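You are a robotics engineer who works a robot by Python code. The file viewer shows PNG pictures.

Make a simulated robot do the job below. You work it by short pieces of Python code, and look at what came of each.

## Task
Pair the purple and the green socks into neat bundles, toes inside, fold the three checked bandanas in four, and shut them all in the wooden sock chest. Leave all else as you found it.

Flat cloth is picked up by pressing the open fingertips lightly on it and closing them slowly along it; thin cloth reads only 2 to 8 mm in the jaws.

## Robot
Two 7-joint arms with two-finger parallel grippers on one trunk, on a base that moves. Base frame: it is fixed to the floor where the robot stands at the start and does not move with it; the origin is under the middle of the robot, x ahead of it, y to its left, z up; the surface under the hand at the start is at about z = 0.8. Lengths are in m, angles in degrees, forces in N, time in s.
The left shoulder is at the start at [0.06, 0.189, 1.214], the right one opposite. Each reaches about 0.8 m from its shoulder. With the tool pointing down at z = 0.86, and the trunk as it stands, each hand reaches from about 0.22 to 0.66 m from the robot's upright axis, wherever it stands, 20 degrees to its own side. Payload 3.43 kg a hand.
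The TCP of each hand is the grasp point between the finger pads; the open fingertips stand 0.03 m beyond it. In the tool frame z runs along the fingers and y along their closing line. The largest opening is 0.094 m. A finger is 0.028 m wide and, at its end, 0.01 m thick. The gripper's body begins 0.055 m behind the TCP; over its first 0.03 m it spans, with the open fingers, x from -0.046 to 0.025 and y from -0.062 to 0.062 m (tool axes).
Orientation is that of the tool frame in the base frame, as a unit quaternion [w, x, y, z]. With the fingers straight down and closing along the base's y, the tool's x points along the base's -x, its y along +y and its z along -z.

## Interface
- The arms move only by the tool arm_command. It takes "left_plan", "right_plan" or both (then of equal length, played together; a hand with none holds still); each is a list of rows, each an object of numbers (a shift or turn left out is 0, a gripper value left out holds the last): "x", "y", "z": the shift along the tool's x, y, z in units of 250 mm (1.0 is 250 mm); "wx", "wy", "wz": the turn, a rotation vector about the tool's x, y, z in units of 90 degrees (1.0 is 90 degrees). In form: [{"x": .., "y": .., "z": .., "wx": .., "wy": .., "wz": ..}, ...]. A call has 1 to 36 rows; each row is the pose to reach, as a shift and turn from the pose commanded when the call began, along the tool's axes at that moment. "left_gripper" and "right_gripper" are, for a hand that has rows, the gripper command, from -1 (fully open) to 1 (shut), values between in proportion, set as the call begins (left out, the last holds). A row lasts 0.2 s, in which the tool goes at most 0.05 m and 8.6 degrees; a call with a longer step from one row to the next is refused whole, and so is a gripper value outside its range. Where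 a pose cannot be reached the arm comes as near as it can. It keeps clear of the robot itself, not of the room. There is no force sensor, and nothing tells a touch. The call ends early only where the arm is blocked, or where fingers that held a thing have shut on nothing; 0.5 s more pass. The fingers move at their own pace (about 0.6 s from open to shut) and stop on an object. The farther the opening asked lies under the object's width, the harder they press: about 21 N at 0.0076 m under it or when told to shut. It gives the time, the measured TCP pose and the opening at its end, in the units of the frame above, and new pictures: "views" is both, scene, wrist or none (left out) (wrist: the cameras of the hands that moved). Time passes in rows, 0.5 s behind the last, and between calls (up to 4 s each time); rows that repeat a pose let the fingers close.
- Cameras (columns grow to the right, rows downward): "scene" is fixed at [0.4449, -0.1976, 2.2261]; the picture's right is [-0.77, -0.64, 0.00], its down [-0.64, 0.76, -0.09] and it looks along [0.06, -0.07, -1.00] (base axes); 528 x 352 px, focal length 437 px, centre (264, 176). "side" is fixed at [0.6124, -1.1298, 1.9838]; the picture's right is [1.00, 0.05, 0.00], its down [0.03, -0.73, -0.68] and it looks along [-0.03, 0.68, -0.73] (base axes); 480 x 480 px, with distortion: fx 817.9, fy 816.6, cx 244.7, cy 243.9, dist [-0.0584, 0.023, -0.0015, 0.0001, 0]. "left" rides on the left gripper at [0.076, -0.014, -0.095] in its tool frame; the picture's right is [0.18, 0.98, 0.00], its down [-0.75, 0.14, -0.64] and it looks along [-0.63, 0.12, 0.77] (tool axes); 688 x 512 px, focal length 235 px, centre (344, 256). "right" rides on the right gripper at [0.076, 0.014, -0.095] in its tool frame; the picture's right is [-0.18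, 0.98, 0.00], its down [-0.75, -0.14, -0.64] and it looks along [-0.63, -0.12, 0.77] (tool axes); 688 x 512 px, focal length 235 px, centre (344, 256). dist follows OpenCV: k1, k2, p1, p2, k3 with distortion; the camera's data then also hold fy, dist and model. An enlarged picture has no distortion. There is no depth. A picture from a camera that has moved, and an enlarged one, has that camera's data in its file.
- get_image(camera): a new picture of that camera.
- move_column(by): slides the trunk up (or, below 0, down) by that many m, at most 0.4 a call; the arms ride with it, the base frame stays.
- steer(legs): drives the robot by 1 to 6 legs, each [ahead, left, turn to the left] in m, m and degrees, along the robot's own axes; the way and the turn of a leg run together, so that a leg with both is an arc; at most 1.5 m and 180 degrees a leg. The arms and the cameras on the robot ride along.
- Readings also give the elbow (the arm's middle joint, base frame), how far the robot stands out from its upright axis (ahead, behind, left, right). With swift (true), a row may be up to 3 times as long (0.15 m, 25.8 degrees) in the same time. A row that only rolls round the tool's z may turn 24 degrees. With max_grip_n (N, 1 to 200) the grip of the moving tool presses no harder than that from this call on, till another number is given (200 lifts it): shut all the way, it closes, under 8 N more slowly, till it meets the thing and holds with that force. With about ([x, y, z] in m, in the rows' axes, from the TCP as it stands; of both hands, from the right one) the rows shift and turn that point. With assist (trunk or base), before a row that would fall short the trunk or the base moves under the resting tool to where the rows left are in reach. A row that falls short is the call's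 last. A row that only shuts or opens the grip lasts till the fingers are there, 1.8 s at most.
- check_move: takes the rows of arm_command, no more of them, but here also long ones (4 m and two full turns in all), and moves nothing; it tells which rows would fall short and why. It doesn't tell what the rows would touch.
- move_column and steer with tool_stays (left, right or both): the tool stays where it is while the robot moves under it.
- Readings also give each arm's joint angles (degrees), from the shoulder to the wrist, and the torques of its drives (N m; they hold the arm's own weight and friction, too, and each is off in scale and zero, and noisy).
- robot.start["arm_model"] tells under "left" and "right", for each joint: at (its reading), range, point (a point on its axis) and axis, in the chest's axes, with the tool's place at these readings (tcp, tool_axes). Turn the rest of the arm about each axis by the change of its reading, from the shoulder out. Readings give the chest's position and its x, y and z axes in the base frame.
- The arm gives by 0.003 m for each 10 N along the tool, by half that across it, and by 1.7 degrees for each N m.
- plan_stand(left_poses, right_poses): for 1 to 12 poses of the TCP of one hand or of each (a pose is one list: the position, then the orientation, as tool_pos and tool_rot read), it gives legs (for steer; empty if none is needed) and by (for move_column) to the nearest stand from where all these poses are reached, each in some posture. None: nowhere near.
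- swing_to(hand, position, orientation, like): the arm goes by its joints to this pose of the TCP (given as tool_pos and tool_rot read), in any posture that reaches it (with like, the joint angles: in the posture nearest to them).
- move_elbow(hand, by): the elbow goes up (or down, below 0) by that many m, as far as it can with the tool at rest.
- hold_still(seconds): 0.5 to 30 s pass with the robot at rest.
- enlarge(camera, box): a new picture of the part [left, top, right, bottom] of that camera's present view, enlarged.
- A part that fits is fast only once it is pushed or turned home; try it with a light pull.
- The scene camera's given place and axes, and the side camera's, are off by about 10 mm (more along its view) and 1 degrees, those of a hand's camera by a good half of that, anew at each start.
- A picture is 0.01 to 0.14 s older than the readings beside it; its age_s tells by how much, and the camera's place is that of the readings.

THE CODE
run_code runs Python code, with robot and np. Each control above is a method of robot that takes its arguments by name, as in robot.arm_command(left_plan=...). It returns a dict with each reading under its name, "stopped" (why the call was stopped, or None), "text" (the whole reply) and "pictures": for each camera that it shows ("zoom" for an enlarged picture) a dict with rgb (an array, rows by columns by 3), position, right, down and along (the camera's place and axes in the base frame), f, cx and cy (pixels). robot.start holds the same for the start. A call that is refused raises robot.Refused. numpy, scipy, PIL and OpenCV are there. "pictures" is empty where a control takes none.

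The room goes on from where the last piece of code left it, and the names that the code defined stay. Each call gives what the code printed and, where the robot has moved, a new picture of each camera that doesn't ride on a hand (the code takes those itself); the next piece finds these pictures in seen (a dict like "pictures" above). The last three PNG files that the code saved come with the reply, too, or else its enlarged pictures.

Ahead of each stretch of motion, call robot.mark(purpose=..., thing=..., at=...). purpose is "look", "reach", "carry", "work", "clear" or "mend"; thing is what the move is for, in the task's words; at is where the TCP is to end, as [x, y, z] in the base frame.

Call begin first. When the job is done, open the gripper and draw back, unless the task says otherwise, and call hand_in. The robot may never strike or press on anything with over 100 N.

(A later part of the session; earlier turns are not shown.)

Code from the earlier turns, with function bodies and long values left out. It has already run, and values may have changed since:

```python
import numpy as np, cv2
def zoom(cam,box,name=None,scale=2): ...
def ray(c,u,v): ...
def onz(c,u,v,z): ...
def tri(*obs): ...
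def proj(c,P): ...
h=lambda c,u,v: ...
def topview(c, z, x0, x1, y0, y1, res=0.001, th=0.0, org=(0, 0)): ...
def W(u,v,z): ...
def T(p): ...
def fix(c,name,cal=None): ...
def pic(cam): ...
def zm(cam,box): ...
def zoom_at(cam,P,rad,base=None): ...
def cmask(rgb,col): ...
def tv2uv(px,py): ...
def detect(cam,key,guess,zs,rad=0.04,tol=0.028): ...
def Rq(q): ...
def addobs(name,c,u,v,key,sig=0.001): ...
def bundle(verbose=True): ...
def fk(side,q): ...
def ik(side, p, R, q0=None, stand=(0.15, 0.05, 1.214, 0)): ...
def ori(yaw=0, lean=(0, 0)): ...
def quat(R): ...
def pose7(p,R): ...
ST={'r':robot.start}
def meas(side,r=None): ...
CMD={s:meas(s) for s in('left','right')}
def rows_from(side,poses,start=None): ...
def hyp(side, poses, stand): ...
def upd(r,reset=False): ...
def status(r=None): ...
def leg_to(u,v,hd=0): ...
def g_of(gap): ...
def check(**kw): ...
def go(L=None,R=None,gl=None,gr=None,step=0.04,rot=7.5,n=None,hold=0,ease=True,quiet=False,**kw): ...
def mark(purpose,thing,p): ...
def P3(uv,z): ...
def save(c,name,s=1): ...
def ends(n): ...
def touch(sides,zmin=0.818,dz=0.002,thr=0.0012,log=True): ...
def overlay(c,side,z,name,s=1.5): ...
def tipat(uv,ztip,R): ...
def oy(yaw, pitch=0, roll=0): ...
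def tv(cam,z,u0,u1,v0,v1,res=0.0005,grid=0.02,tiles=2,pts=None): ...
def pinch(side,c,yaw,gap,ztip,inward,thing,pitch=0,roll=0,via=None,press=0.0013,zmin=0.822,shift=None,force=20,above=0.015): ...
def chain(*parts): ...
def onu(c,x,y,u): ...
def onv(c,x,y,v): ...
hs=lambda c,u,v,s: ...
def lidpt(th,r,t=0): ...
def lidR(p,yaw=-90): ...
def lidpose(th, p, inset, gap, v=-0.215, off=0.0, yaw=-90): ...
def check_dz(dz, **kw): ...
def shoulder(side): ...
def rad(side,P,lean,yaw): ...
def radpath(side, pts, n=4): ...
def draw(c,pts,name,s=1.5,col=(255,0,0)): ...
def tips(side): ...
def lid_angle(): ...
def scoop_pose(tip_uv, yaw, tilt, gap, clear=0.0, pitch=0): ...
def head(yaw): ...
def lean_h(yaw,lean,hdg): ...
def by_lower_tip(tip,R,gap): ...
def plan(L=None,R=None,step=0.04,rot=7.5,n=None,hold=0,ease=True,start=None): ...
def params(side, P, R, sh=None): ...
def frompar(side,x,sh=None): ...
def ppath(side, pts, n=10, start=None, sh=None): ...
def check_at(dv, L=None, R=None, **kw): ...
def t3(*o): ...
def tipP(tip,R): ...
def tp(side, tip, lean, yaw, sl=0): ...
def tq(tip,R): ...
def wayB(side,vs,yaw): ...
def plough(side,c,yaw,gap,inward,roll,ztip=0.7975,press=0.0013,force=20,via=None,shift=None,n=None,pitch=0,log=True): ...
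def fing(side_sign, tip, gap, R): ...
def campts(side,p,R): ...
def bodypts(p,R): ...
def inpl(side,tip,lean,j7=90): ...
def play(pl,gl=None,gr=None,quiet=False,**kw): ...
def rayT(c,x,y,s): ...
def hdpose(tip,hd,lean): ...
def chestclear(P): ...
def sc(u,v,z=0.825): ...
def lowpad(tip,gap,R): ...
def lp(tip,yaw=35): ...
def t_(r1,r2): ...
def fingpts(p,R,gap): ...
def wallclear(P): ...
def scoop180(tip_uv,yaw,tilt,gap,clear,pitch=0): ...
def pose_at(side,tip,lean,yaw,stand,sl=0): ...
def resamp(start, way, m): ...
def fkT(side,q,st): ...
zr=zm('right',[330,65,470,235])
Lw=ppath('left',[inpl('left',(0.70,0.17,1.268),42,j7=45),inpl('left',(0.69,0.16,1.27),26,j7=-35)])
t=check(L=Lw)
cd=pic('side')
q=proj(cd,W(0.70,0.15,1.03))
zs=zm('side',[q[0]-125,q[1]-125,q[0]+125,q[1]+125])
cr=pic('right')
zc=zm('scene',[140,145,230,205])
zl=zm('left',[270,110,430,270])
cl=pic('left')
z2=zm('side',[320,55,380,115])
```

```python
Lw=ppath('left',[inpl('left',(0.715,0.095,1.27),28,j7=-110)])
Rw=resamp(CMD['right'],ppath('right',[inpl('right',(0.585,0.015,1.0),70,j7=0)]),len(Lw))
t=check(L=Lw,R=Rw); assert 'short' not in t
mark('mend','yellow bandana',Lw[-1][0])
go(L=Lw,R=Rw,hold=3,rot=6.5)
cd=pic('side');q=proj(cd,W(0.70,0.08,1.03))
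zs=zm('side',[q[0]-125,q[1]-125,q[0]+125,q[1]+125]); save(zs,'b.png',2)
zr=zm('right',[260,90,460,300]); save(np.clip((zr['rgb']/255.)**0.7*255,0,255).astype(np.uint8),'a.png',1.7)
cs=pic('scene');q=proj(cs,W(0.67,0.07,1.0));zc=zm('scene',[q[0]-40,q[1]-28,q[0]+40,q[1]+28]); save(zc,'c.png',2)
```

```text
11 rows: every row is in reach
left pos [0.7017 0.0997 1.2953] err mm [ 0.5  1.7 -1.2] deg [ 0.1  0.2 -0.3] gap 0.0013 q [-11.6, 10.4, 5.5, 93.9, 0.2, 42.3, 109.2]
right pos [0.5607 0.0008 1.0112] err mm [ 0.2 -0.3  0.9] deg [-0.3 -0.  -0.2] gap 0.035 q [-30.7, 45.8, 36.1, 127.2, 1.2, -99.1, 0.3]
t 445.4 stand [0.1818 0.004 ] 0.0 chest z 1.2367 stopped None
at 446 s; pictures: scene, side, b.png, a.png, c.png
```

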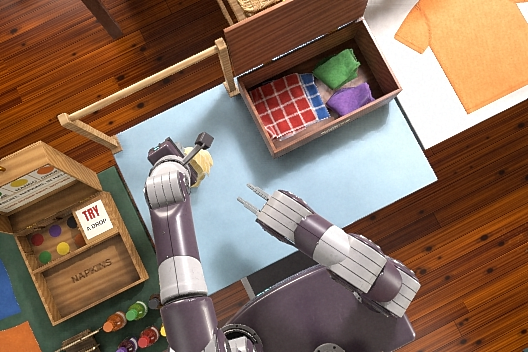

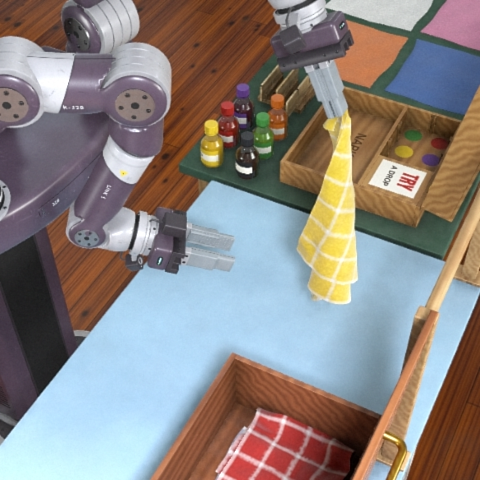

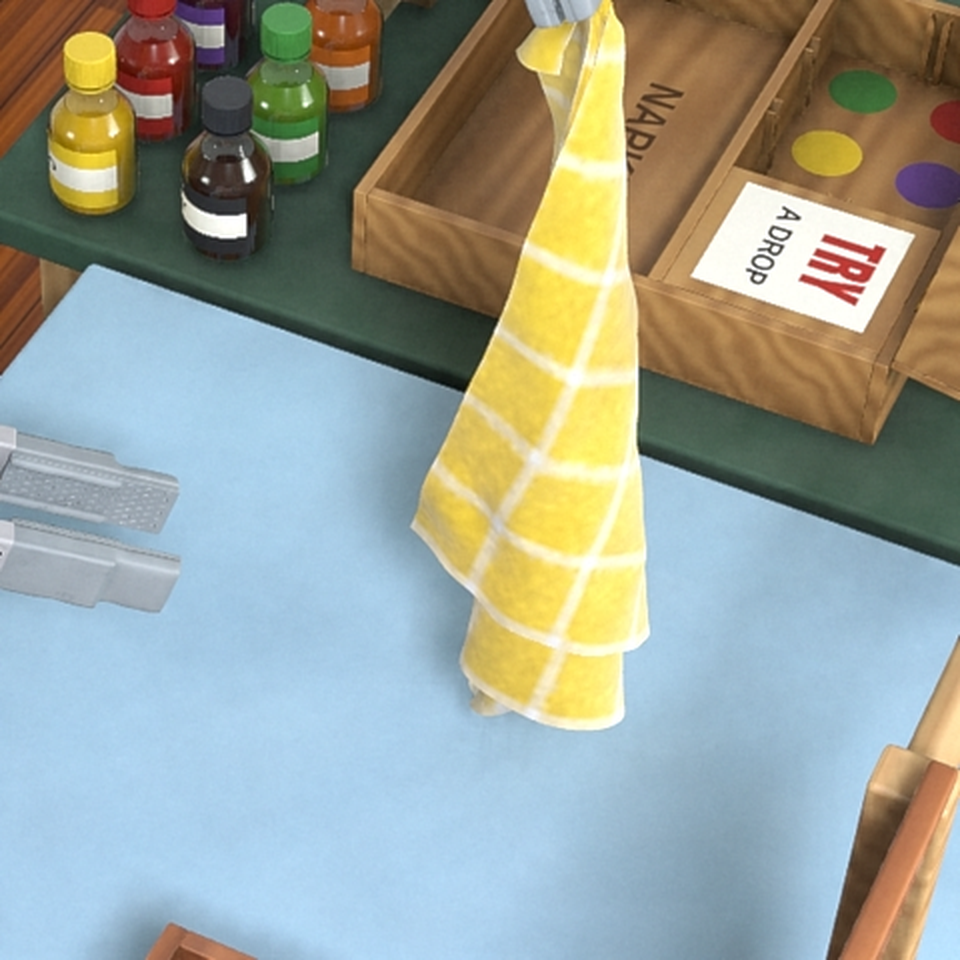

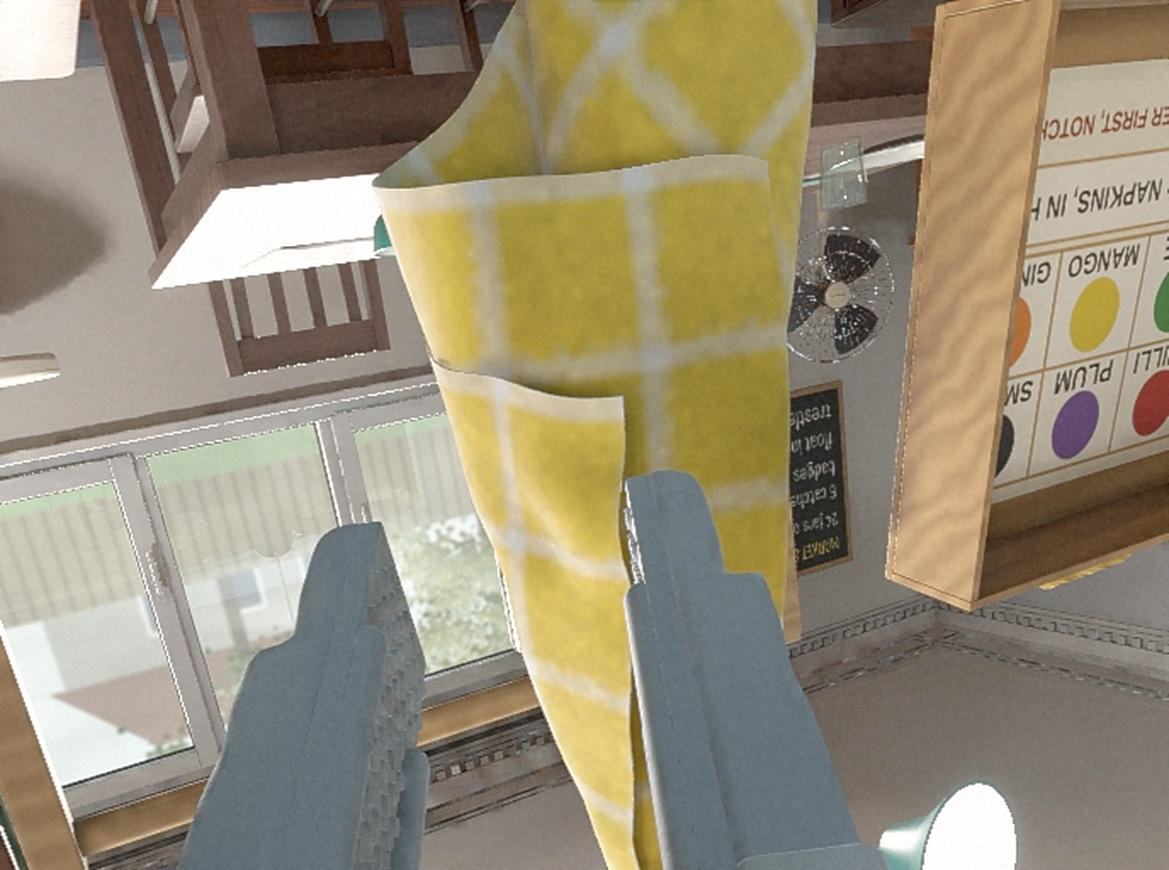

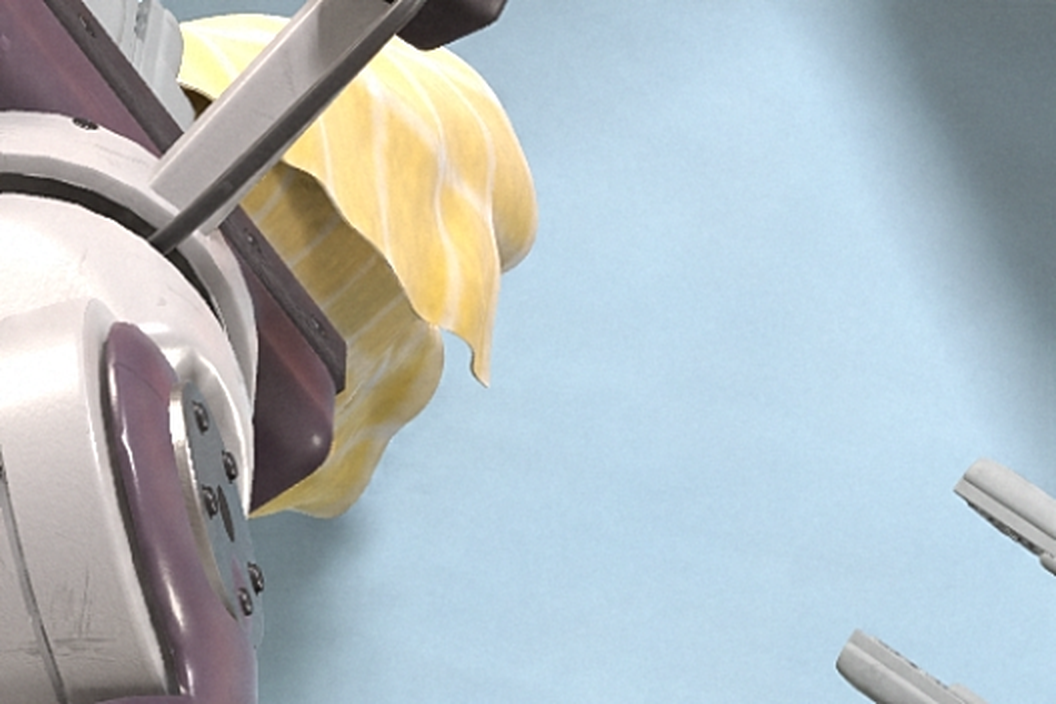

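```python
c1,e=t3(hs(zc,488,387,2),hs(zs,412,526,2),hs(zr,622,397,1.7));print(c1,e)
print('rs',t3(hs(zs,412,526,2),hs(zr,622,397,1.7)),'rc',t3(hs(zc,488,387,2),hs(zr,622,397,1.7)))
b1,e=t3(hs(zc,499,272,2),hs(zs,470,590,2),hs(zr,497,378,1.7));print(b1,e)
u1,e=t3(hs(zc,440,325,2),hs(zs,432,466,2),hs(zr,622,572,1.7));print(u1,e)
def hpose(tip,hd,lean,roll=0):
    R=ori(hd-roll,(lean*np.cos(np.radians(hd)),lean*np.sin(np.radians(hd))));return np.array(tip,float)-0.03*R[:,2],R
for hd in (15,5,-5):
    p_,R_=hpose((0.69,0.085,0.99),hd,74);q,e=ik('right',p_,R_,ST['r']['right_joint angles'],stand=(0.182,0.004,1.237,0));print(hd,q.round(0),round(e,4),fkT('right',q,(0.182,0.004,1.237))[2][[3,5]].round(2))
print(T(np.array(ST['r']['left_elbow'])),T(np.array(ST['r']['right_elbow'])))
```

```text
[0.6692 0.0831 0.9845] [0.7 0.9 1.4]
rs (array([0.6691, 0.0837, 0.9843]), array([1.1, 1.1])) rc (array([0.6687, 0.0833, 0.9851]), array([1., 1.]))
[0.6992 0.0682 0.9741] [6.  4.8 3.1]
[0.6786 0.0818 1.0295] [1.4 2.3 1.6]
15 [-42.  53.  28. 102.  27. -76.   1.] 0.0 [[0.45 0.01 1.33]
 [0.47 0.03 1.05]]
5 [-48.  54.  27.  97.  43. -72.  -2.] 0.0 [[0.43 0.03 1.32]
 [0.46 0.07 1.05]]
-5 [-52.  59.  18.  96.  59. -70.  -6.] 0.0 [[0.42 0.05 1.32]
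 [0.46 0.1  1.05]]
[0.3447 0.174  1.5361] [ 0.4779 -0.0422  1.3361]
at 446 s; pictures: none, as the robot has not moved
```

```python
Rw=[hpose((0.635,0.068,1.002),10,73),hpose((0.697,0.0765,0.992),5,74)]
t=check(R=Rw); assert 'short' not in t
mark('mend','yellow bandana',Rw[-1][0])
go(R=Rw,step=0.028)
zr=zm('right',[270,150,430,300]); save(np.clip((zr['rgb']/255.)**0.7*255,0,255).astype(np.uint8),'a.png',1.4)
cd=pic('side');q=proj(cd,W(0.685,0.08,0.99))
zs=zm('side',[q[0]-35,q[1]-35,q[0]+35,q[1]+35]); save(zs,'b.png',1.6)
cs=pic('scene');q=proj(cs,W(0.68,0.08,0.99));zc=zm('scene',[q[0]-20,q[1]-15,q[0]+20,q[1]+15]); save(zc,'c.png',1.6)
```

```text
6 rows: every row is in reach
left pos [0.7018 0.1003 1.2952] err mm [ 0.5  2.3 -1.3] deg [ 0.1  0.2 -0.3] gap 0.0013 q [-11.6, 10.4, 5.5, 93.9, 0.2, 42.3, 109.2]
right pos [0.6692 0.0736 1.0017] err mm [ 0.9 -0.4  1.4] deg [ 0.  -0.2 -0.1] gap 0.035 q [-46.2, 55.5, 21.5, 102.3, 41.2, -73.8, -0.4]
t 448.4 stand [0.1818 0.004 ] 0.0 chest z 1.2365 stopped None
at 449 s; pictures: scene, side, a.png, b.png, c.png
```

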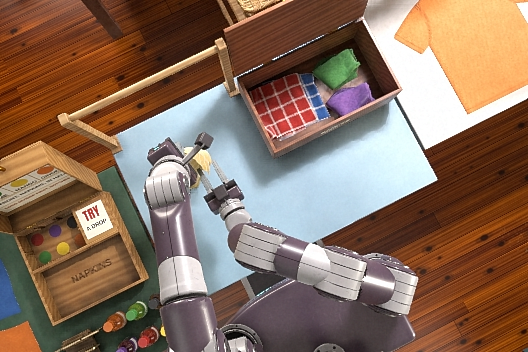

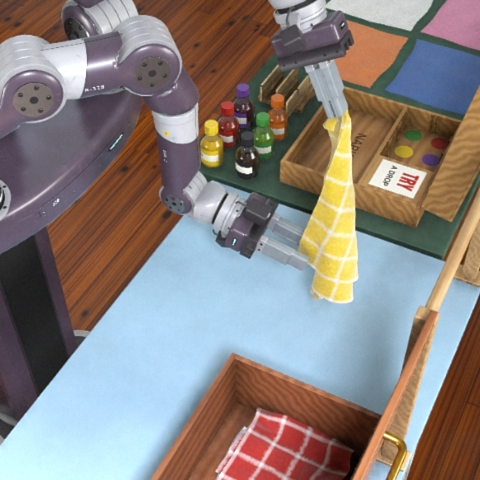

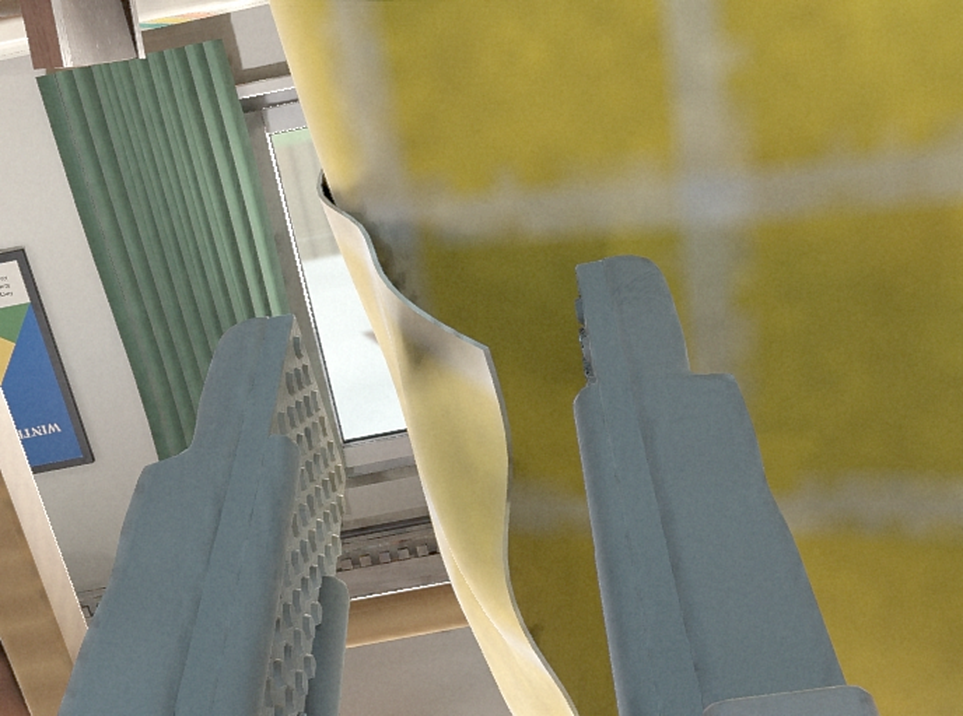

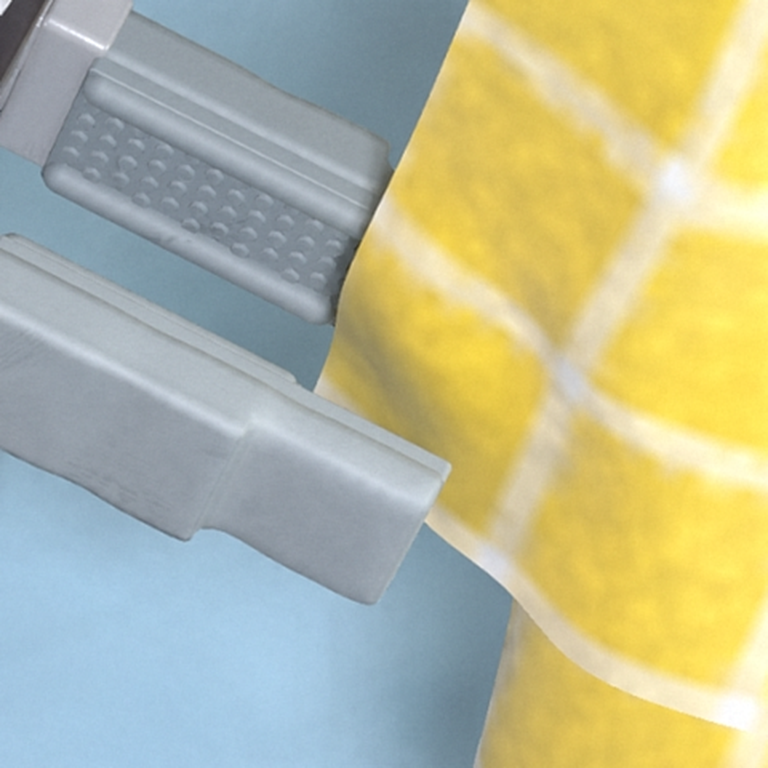

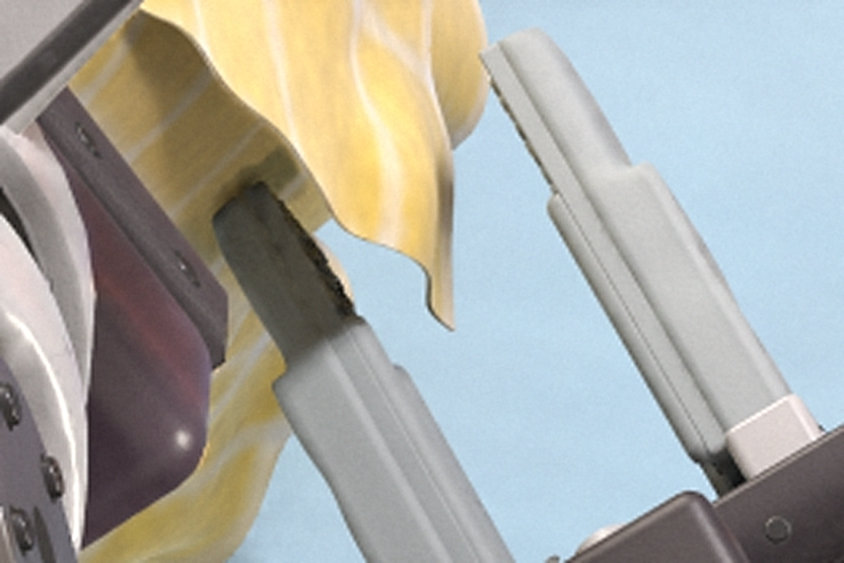

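```python
p0,R0=CMD['right']
mark('mend','yellow bandana',p0)
play({'right':[(p0,R0)]},gr=0.0,max_grip_n=20)
zr=zm('right',[270,150,430,300]); save(np.clip((zr['rgb']/255.)**0.7*255,0,255).astype(np.uint8),'a.png',1.2)
Lw=ppath('left',[inpl('left',(0.69,0.16,1.225),30,j7=-45),inpl('left',(0.64,0.23,1.20),32,j7=20),inpl('left',(0.585,0.272,1.185),32,j7=70)])
Rw=ppath('right',[inpl('right',(0.665,0.03,1.03),66,j7=-15),inpl('right',(0.625,0.0,1.11),50,j7=-45),inpl('right',(0.585,-0.003,1.165),34,j7=-65)])
t=check(L=Lw,R=Rw)
tipof=lambda a:a[0]+0.03*a[1][:,2]
print([np.linalg.norm(tipof(a)-tipof(b)).round(3) for a,b in zip(Lw[::3],Rw[::3])])
```

```text
left pos [0.7017 0.1002 1.2953] err mm [ 0.4  2.2 -1.2] deg [ 0.1  0.2 -0.3] gap 0.0013 q [-11.6, 10.3, 5.5, 93.9, 0.2, 42.3, 109.2]
right pos [0.6697 0.0734 1.0018] err mm [ 1.4 -0.6  1.5] deg [-0.1 -0.1 -0.1] gap 0.0018 q [-46.1, 55.5, 21.5, 102.3, 41.1, -73.7, -0.5]
t 449.1 stand [0.1818 0.004 ] 0.0 chest z 1.2365 stopped None
25 rows: every row is in reach
[np.float64(0.275), np.float64(0.26), np.float64(0.245), np.float64(0.236), np.float64(0.234), np.float64(0.237), np.float64(0.245), np.float64(0.252), np.float64(0.259), np.float64(0.269)]
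at 450 s; pictures: scene, side, a.png
```

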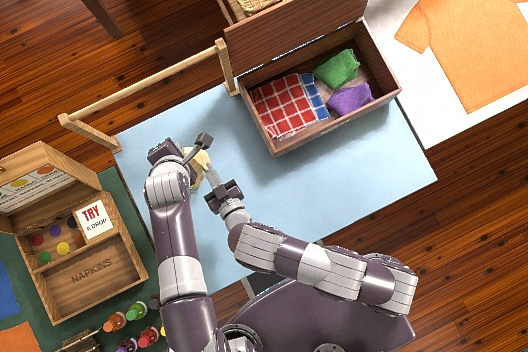

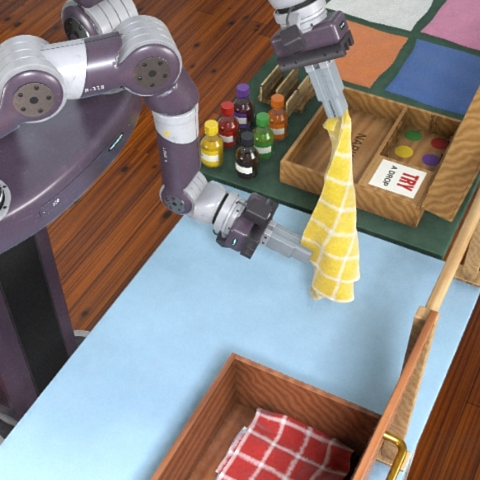

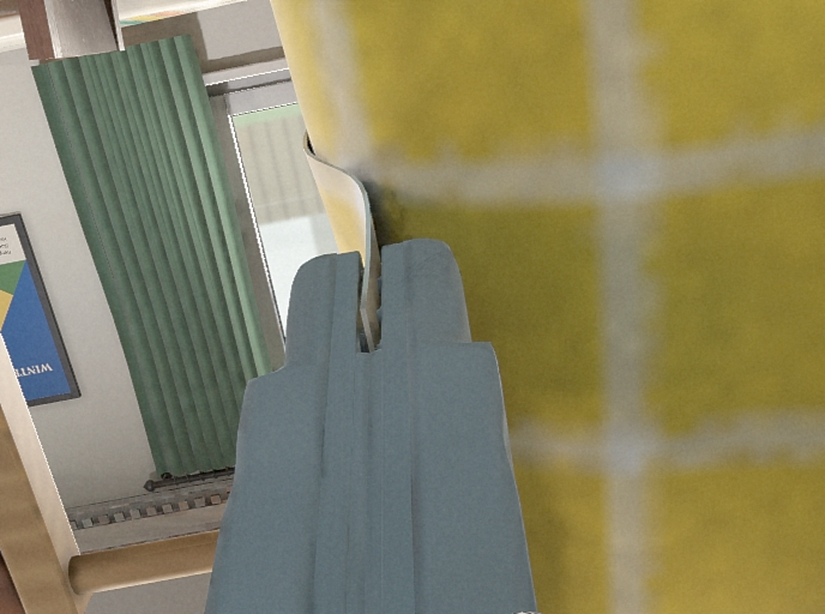

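```python
assert 'short' not in t
mark('mend','yellow bandana',Rw[-1][0])
go(L=Lw,R=Rw,hold=2)
cd=pic('side');q=proj(cd,W(0.59,0.14,1.0))
zs=zm('side',[q[0]-125,q[1]-125,q[0]+125,q[1]+125]); save(zs,'b.png',2)
cr=pic('right'); save(cr,'a.png',1.3)
cl=pic('left'); save(cl,'c.png',1.3)
```

```text
left pos [0.5691 0.2702 1.2099] err mm [-0.4  1.6 -0.5] deg [ 0.1 -0.   0.2] gap 0.0013 q [13.1, -11.4, 13.6, 132.6, 0.6, 13.1, -70.9]
right pos [ 0.57   -0.0124  1.1913] err mm [-0.  -1.7  1.4] deg [ 0.1 -0.2  0.1] gap 0.0018 q [-27.5, 0.5, 6.9, 133.5, 0.0, 4.8, -65.1]
t 455.5 stand [0.1818 0.004 ] 0.0 chest z 1.2369 stopped None
at 457 s; pictures: scene, side, b.png, a.png, c.png
```

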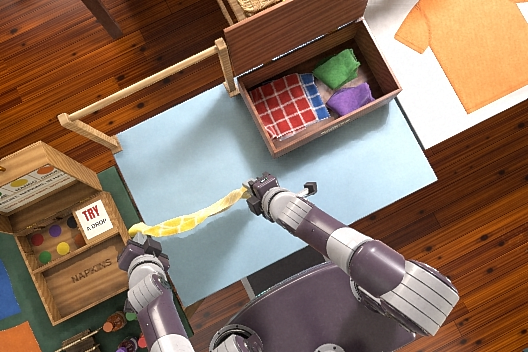

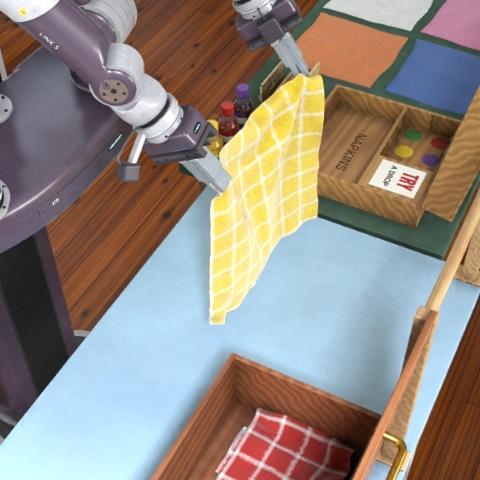

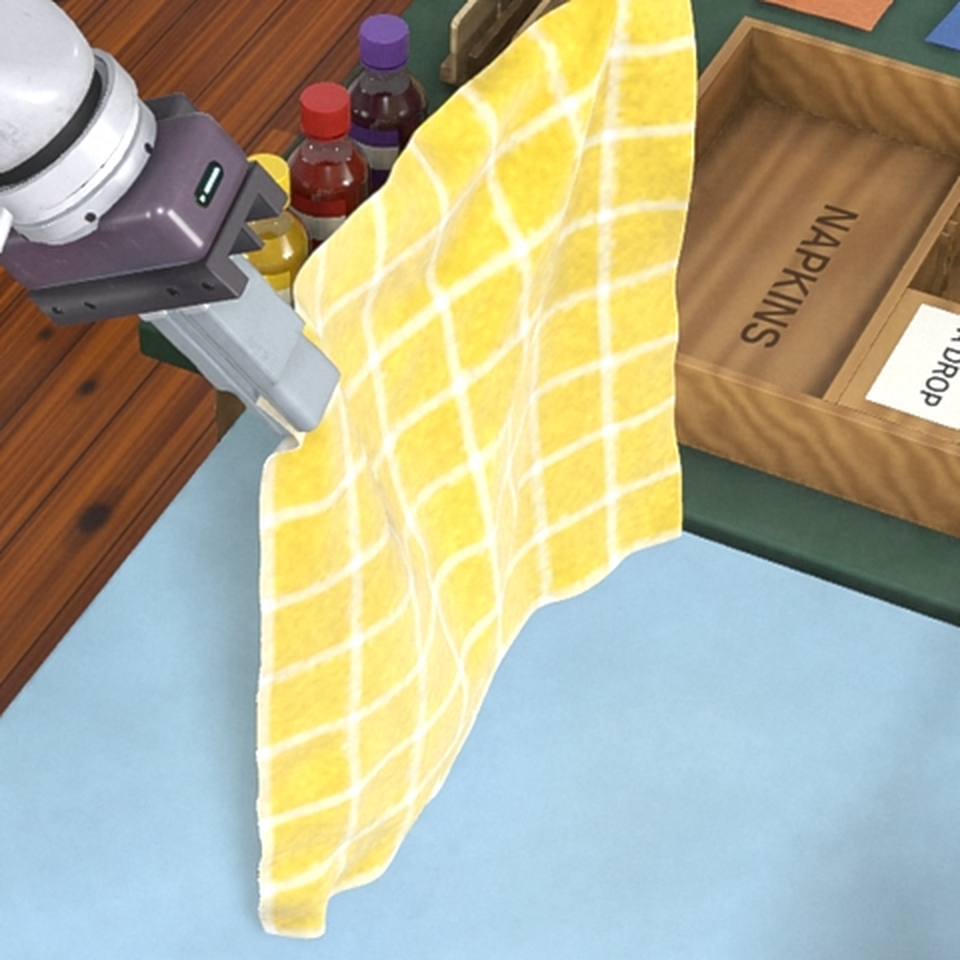

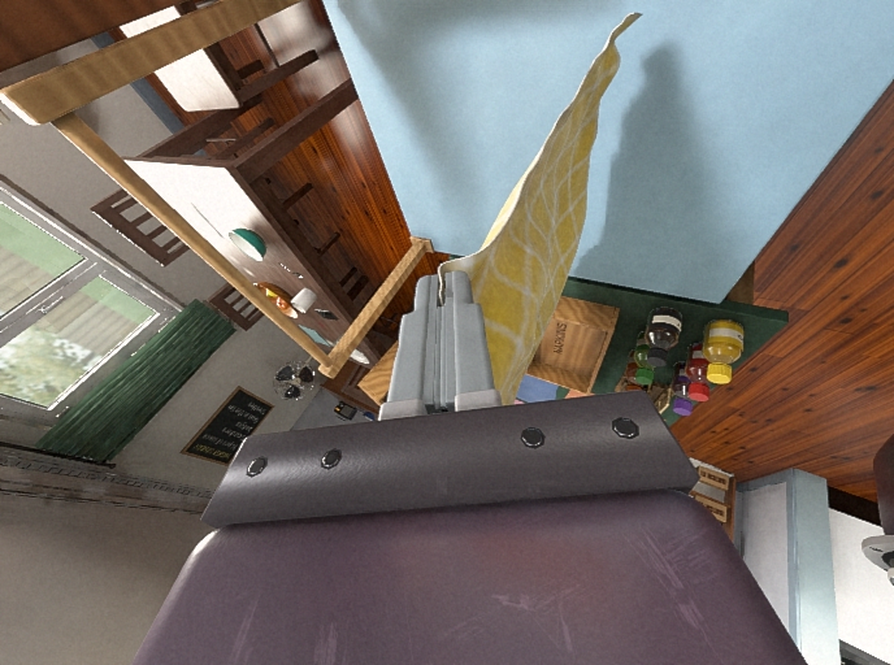

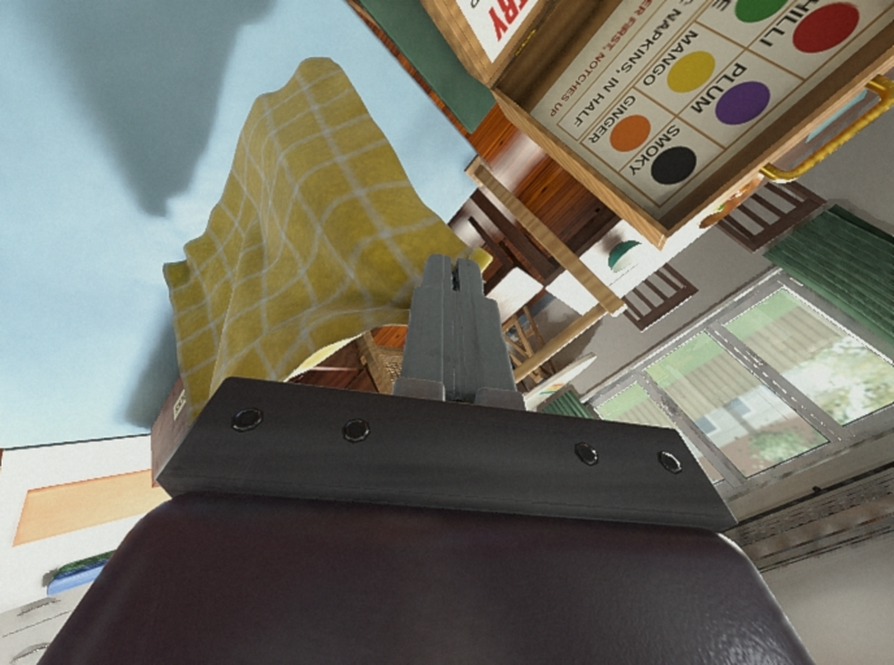

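```python
print('BR',t3(hs(zs,262,928,2),hs(cr,640,14,1.3),hs(cl,165,264,1.3)))
print('BL',t3(hs(zs,682,534,2),hs(cl,325,58,1.3)))
z2=zm('side',[270,45,340,115]); save(z2,'a.png',2)
cs=pic('scene');zc=zm('scene',[118,172,268,252]); save(zc,'b.png',2.2)
print(tipof(meas('left')),tipof(meas('right')))
```

```text
BR (array([ 0.5597, -0.0262,  0.8507]), array([4. , 1.4, 3.8]))
BL (array([0.623 , 0.2901, 0.8429]), array([8.8, 8.8]))
[0.5846 0.2737 1.1845] [ 0.585  -0.0047  1.1665]
at 458 s; pictures: a.png, b.png
```

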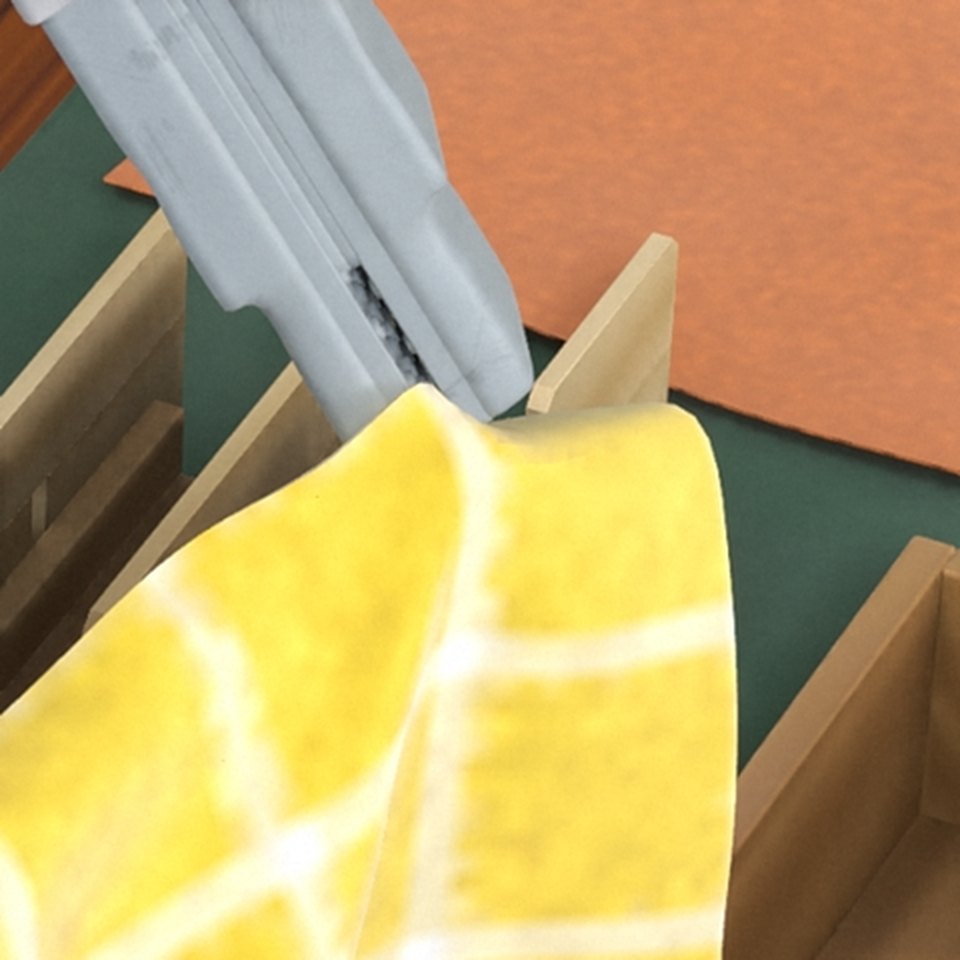

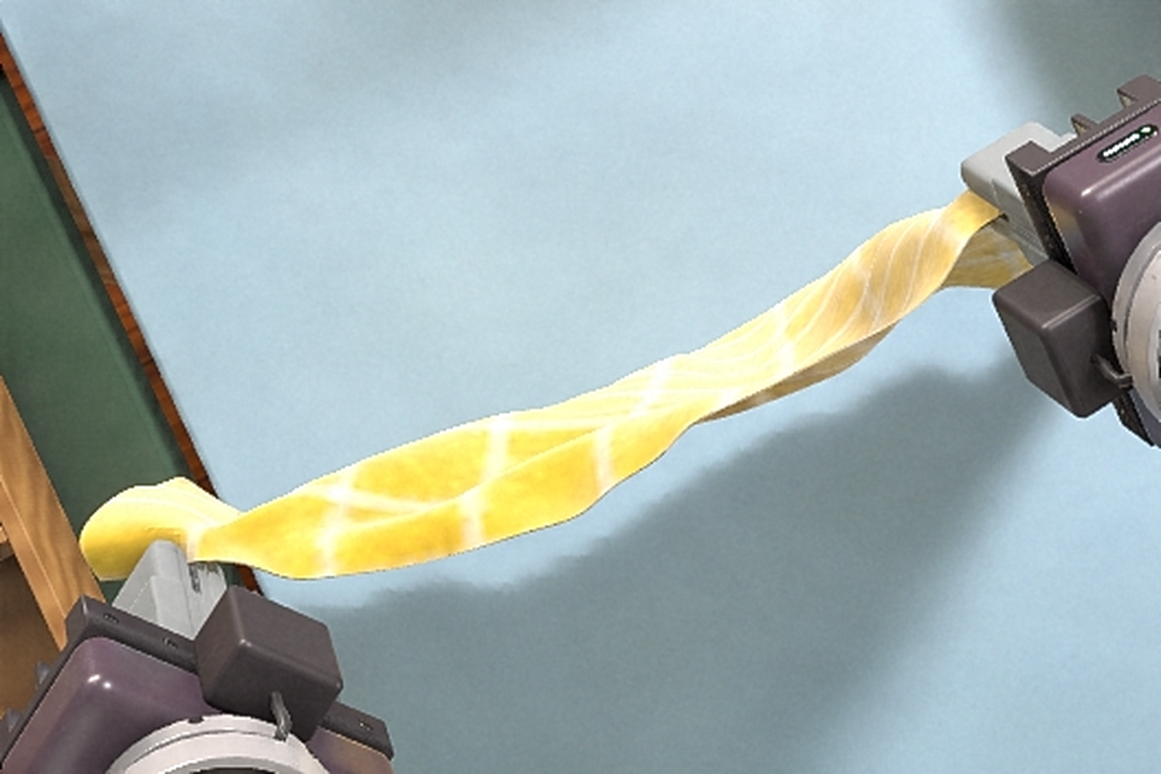

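```python
VLg,VRg=0.278,-0.014
def both(seq,dzl=0.016):
    Lw=ppath('left',[tp('left',(u+dul,VLg,z+dzl),ln,-62) for u,z,ln,dul in seq])
    Rw=ppath('right',[tp('right',(u,VRg,z),ln,90) for u,z,ln,dul in seq])
    return Lw,Rw
Lw,Rw=both([(0.562,1.128,27,-0.012),(0.59,1.088,25,-0.012),(0.665,1.03,24,-0.008),(0.755,0.985,24,-0.003)])
t=check(L=Lw,R=Rw,step=0.03); assert 'short' not in t
print(chestclear(np.r_[campts('right',*Rw[-1]),bodypts(*Rw[-1])]),campts('left',*Lw[-1]).max(0))
mark('work','yellow bandana',Rw[-1][0])
go(L=Lw,R=Rw,step=0.03)
im=tv('scene',0.80,0.48,0.85,-0.10,0.36,res=0.0005); save(im,'a.png')
im=tv('side',0.80,0.48,0.85,-0.10,0.36,res=0.0005); save(im,'b.png')
cr=pic('right'); save(cr,'c.png',1.3)
```

```text
12 rows: every row is in reach
0.12199780286461405 [0.6789 0.3647 1.1355]
left pos [0.7398 0.2783 1.027 ] err mm [-0.1  2.2 -1.4] deg [0.1 0.2 0.2] gap 0.0013 q [9.6, 36.6, 18.9, 92.4, -0.8, 8.2, -70.4]
right pos [ 0.7444 -0.0193  1.0135] err mm [ 1.  -1.6  1.1] deg [ 0.1 -0.  -0. ] gap 0.0018 q [-18.1, 46.9, 7.9, 91.9, 0.5, 9.1, -72.4]
t 461.1 stand [0.1818 0.004 ] 0.0 chest z 1.237 stopped None
at 462 s; pictures: scene, side, a.png, b.png, c.png
```

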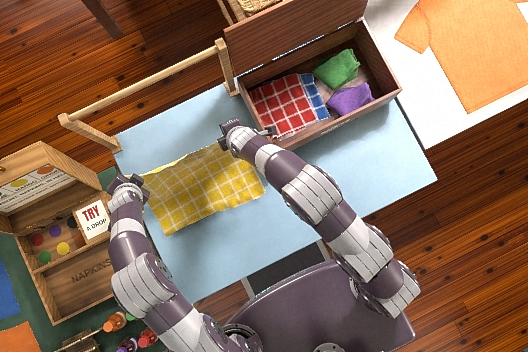

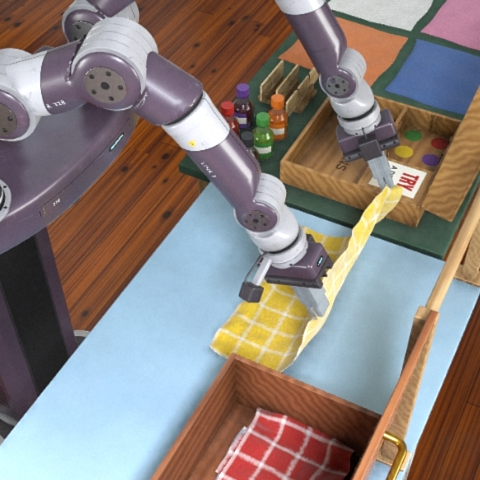

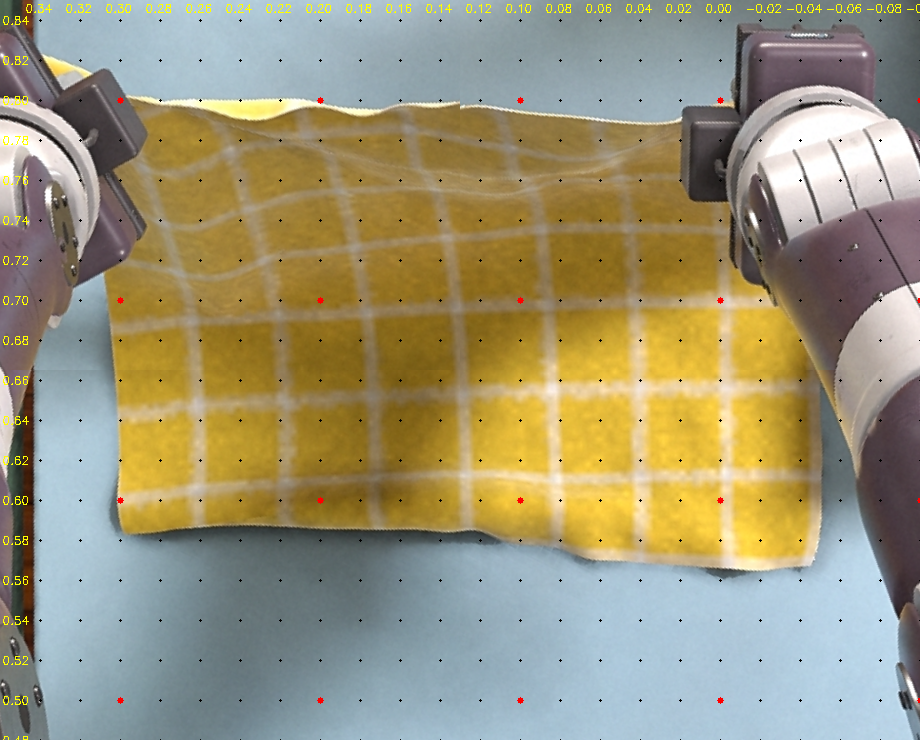

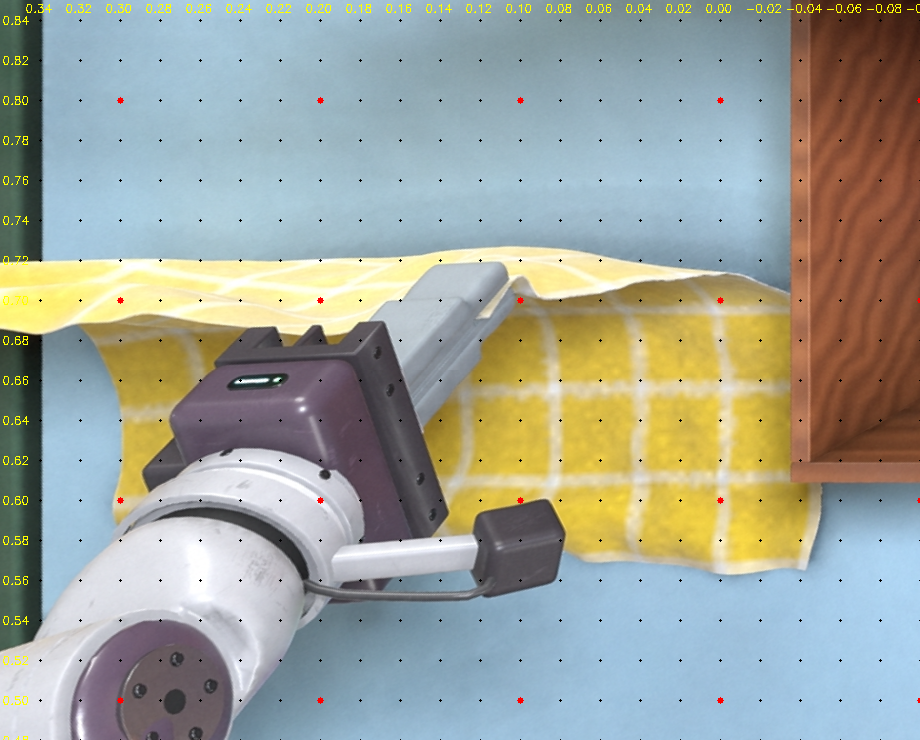

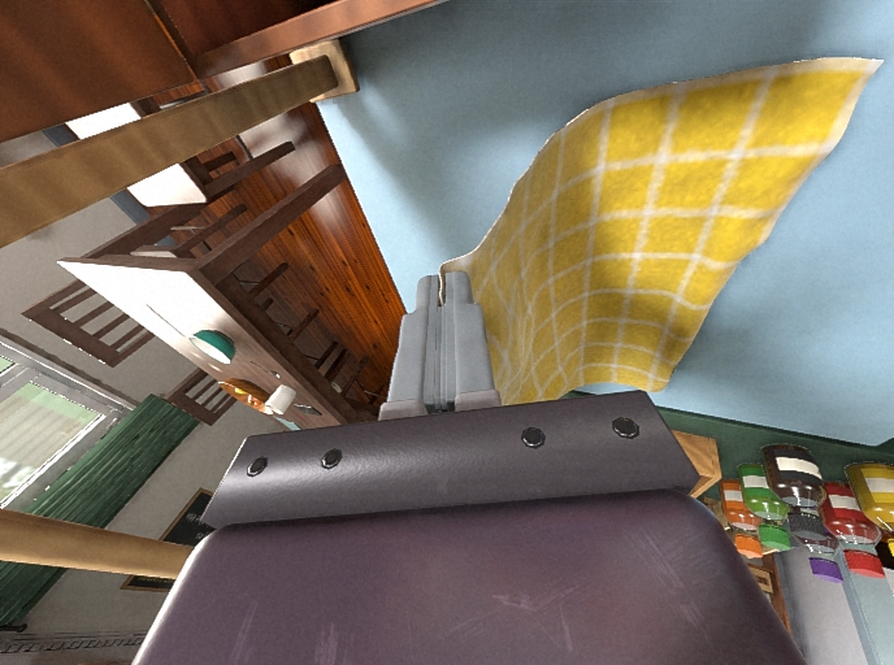

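```python
VLg,VRg=0.288,-0.004
Lw,Rw=both([(0.795,0.985,26,0.004)])
t=check(L=Lw,R=Rw,step=0.02); assert 'short' not in t
mark('work','yellow bandana',Rw[-1][0])
go(L=Lw,R=Rw,step=0.02)
im=tv('scene',0.80,0.52,0.87,-0.10,0.36,res=0.0005); save(im,'a.png')
cr=pic('right'); save(cr,'b.png',1.3)
cl=pic('left'); save(cl,'c.png',1.3)
```

```text
4 rows: every row is in reach
left pos [0.7861 0.2879 1.0272] err mm [ 0.1  2.  -0.8] deg [-0.1  0.4  0.2] gap 0.0013 q [9.8, 43.8, 15.3, 82.3, 0.0, 12.8, -71.4]
right pos [ 0.7831 -0.009   1.0137] err mm [ 0.6 -1.   1.7] deg [ 0.  -0.1 -0.2] gap 0.0018 q [-18.0, 52.7, 5.4, 83.1, -0.6, 12.7, -71.5]
t 463.0 stand [0.1818 0.004 ] 0.0 chest z 1.237 stopped None
at 463 s; pictures: scene, side, a.png, b.png, c.png
```

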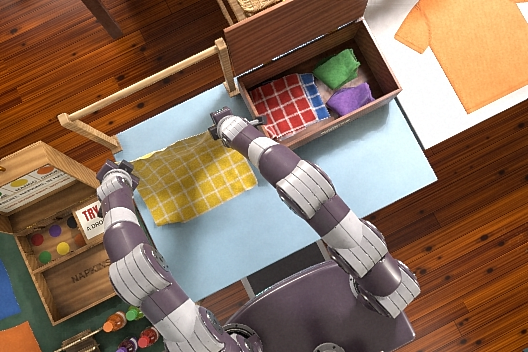

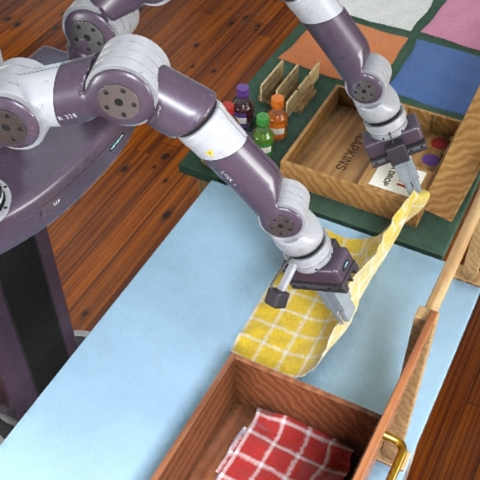

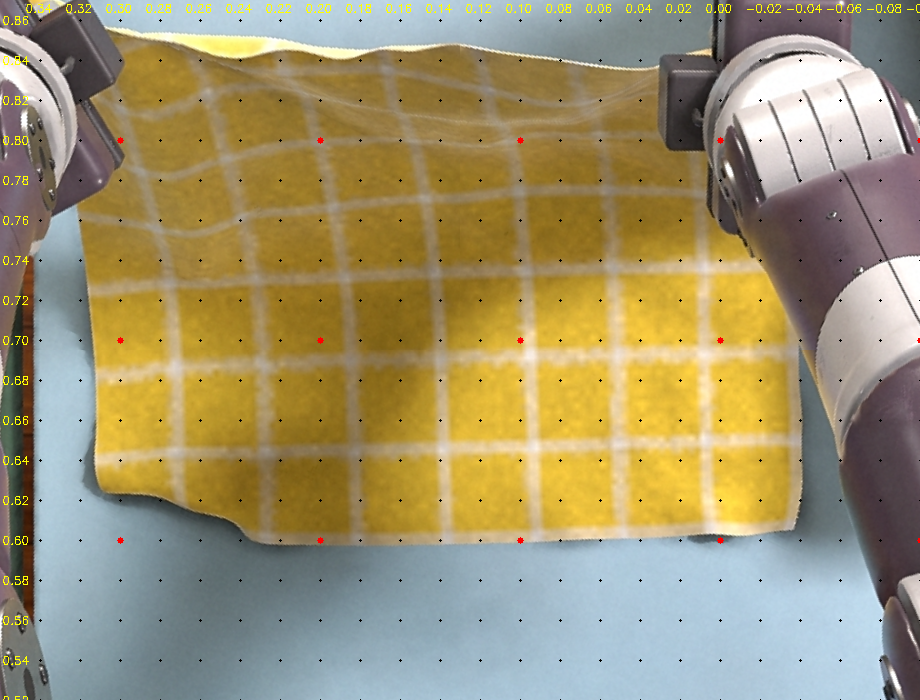

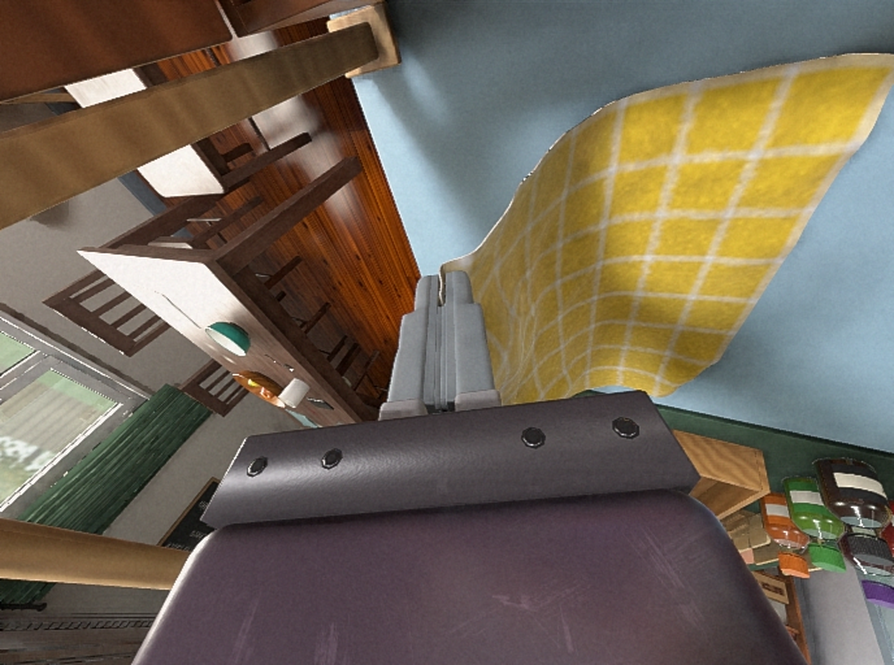

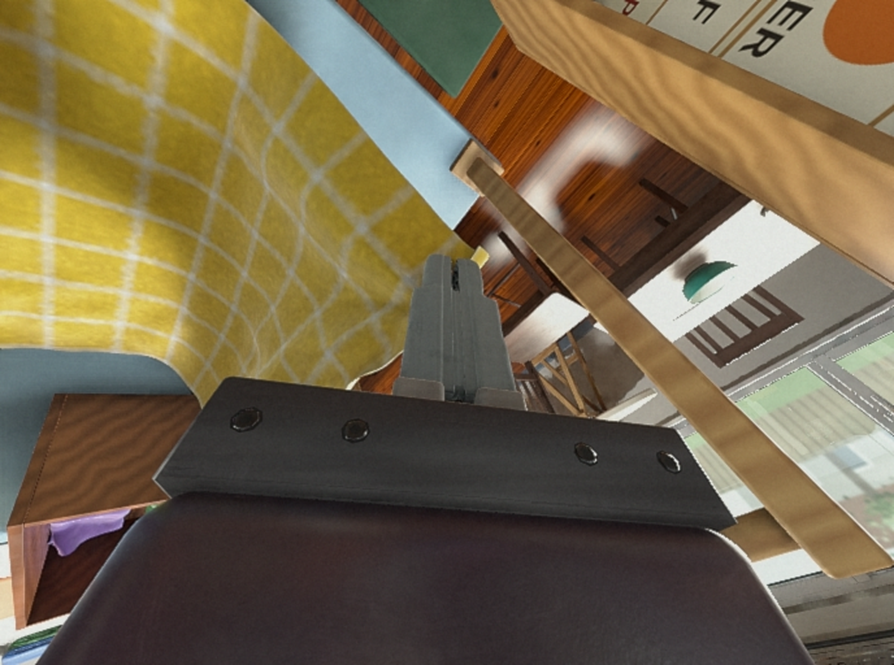

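```python
cs=pic('scene');cd=pic('side')
print('black bottle cap',t3((cs,153,302),(cd,247,137)),'box corner',t3((cs,147,279),(cd,282,162)))
def both2(seq):
    Lw=ppath('left',[tp('left',(ul,vl,zl),ll,-65) for (ul,vl,zl,ll),_ in seq])
    Rw=ppath('right',[tp('right',(ur,vr,zr_),lr,90) for _,(ur,vr,zr_,lr) in seq])
    return Lw,Rw
seq=[((0.752,0.283,0.965,24),(0.755,-0.012,0.95,26)),((0.685,0.279,0.922,20),(0.70,-0.018,0.91,26)),((0.634,0.277,0.87,17),(0.655,-0.021,0.865,28)),((0.610,0.277,0.832,15),(0.633,-0.022,0.83,28)),((0.604,0.277,0.818,15),(0.628,-0.022,0.815,28))]
Lw,Rw=both2(seq)
t=check(L=Lw,R=Rw,step=0.03)
print(campts('left',*Lw[-1]).min(0),campts('left',*Lw[-1]).max(0),min(chestclear(np.r_[campts('right',*w),bodypts(*w)]) for w in Rw))
```

```text
black bottle cap (array([0.4221, 0.3912, 0.9026]), array([2.1, 2.1])) box corner (array([0.4944, 0.3954, 0.8585]), array([3.6, 3.6]))
11 rows: every row is in reach
[0.4923 0.3187 0.9157] [0.5504 0.3665 0.9653] 0.045646074128813975
at 463 s; pictures: scene, side
```

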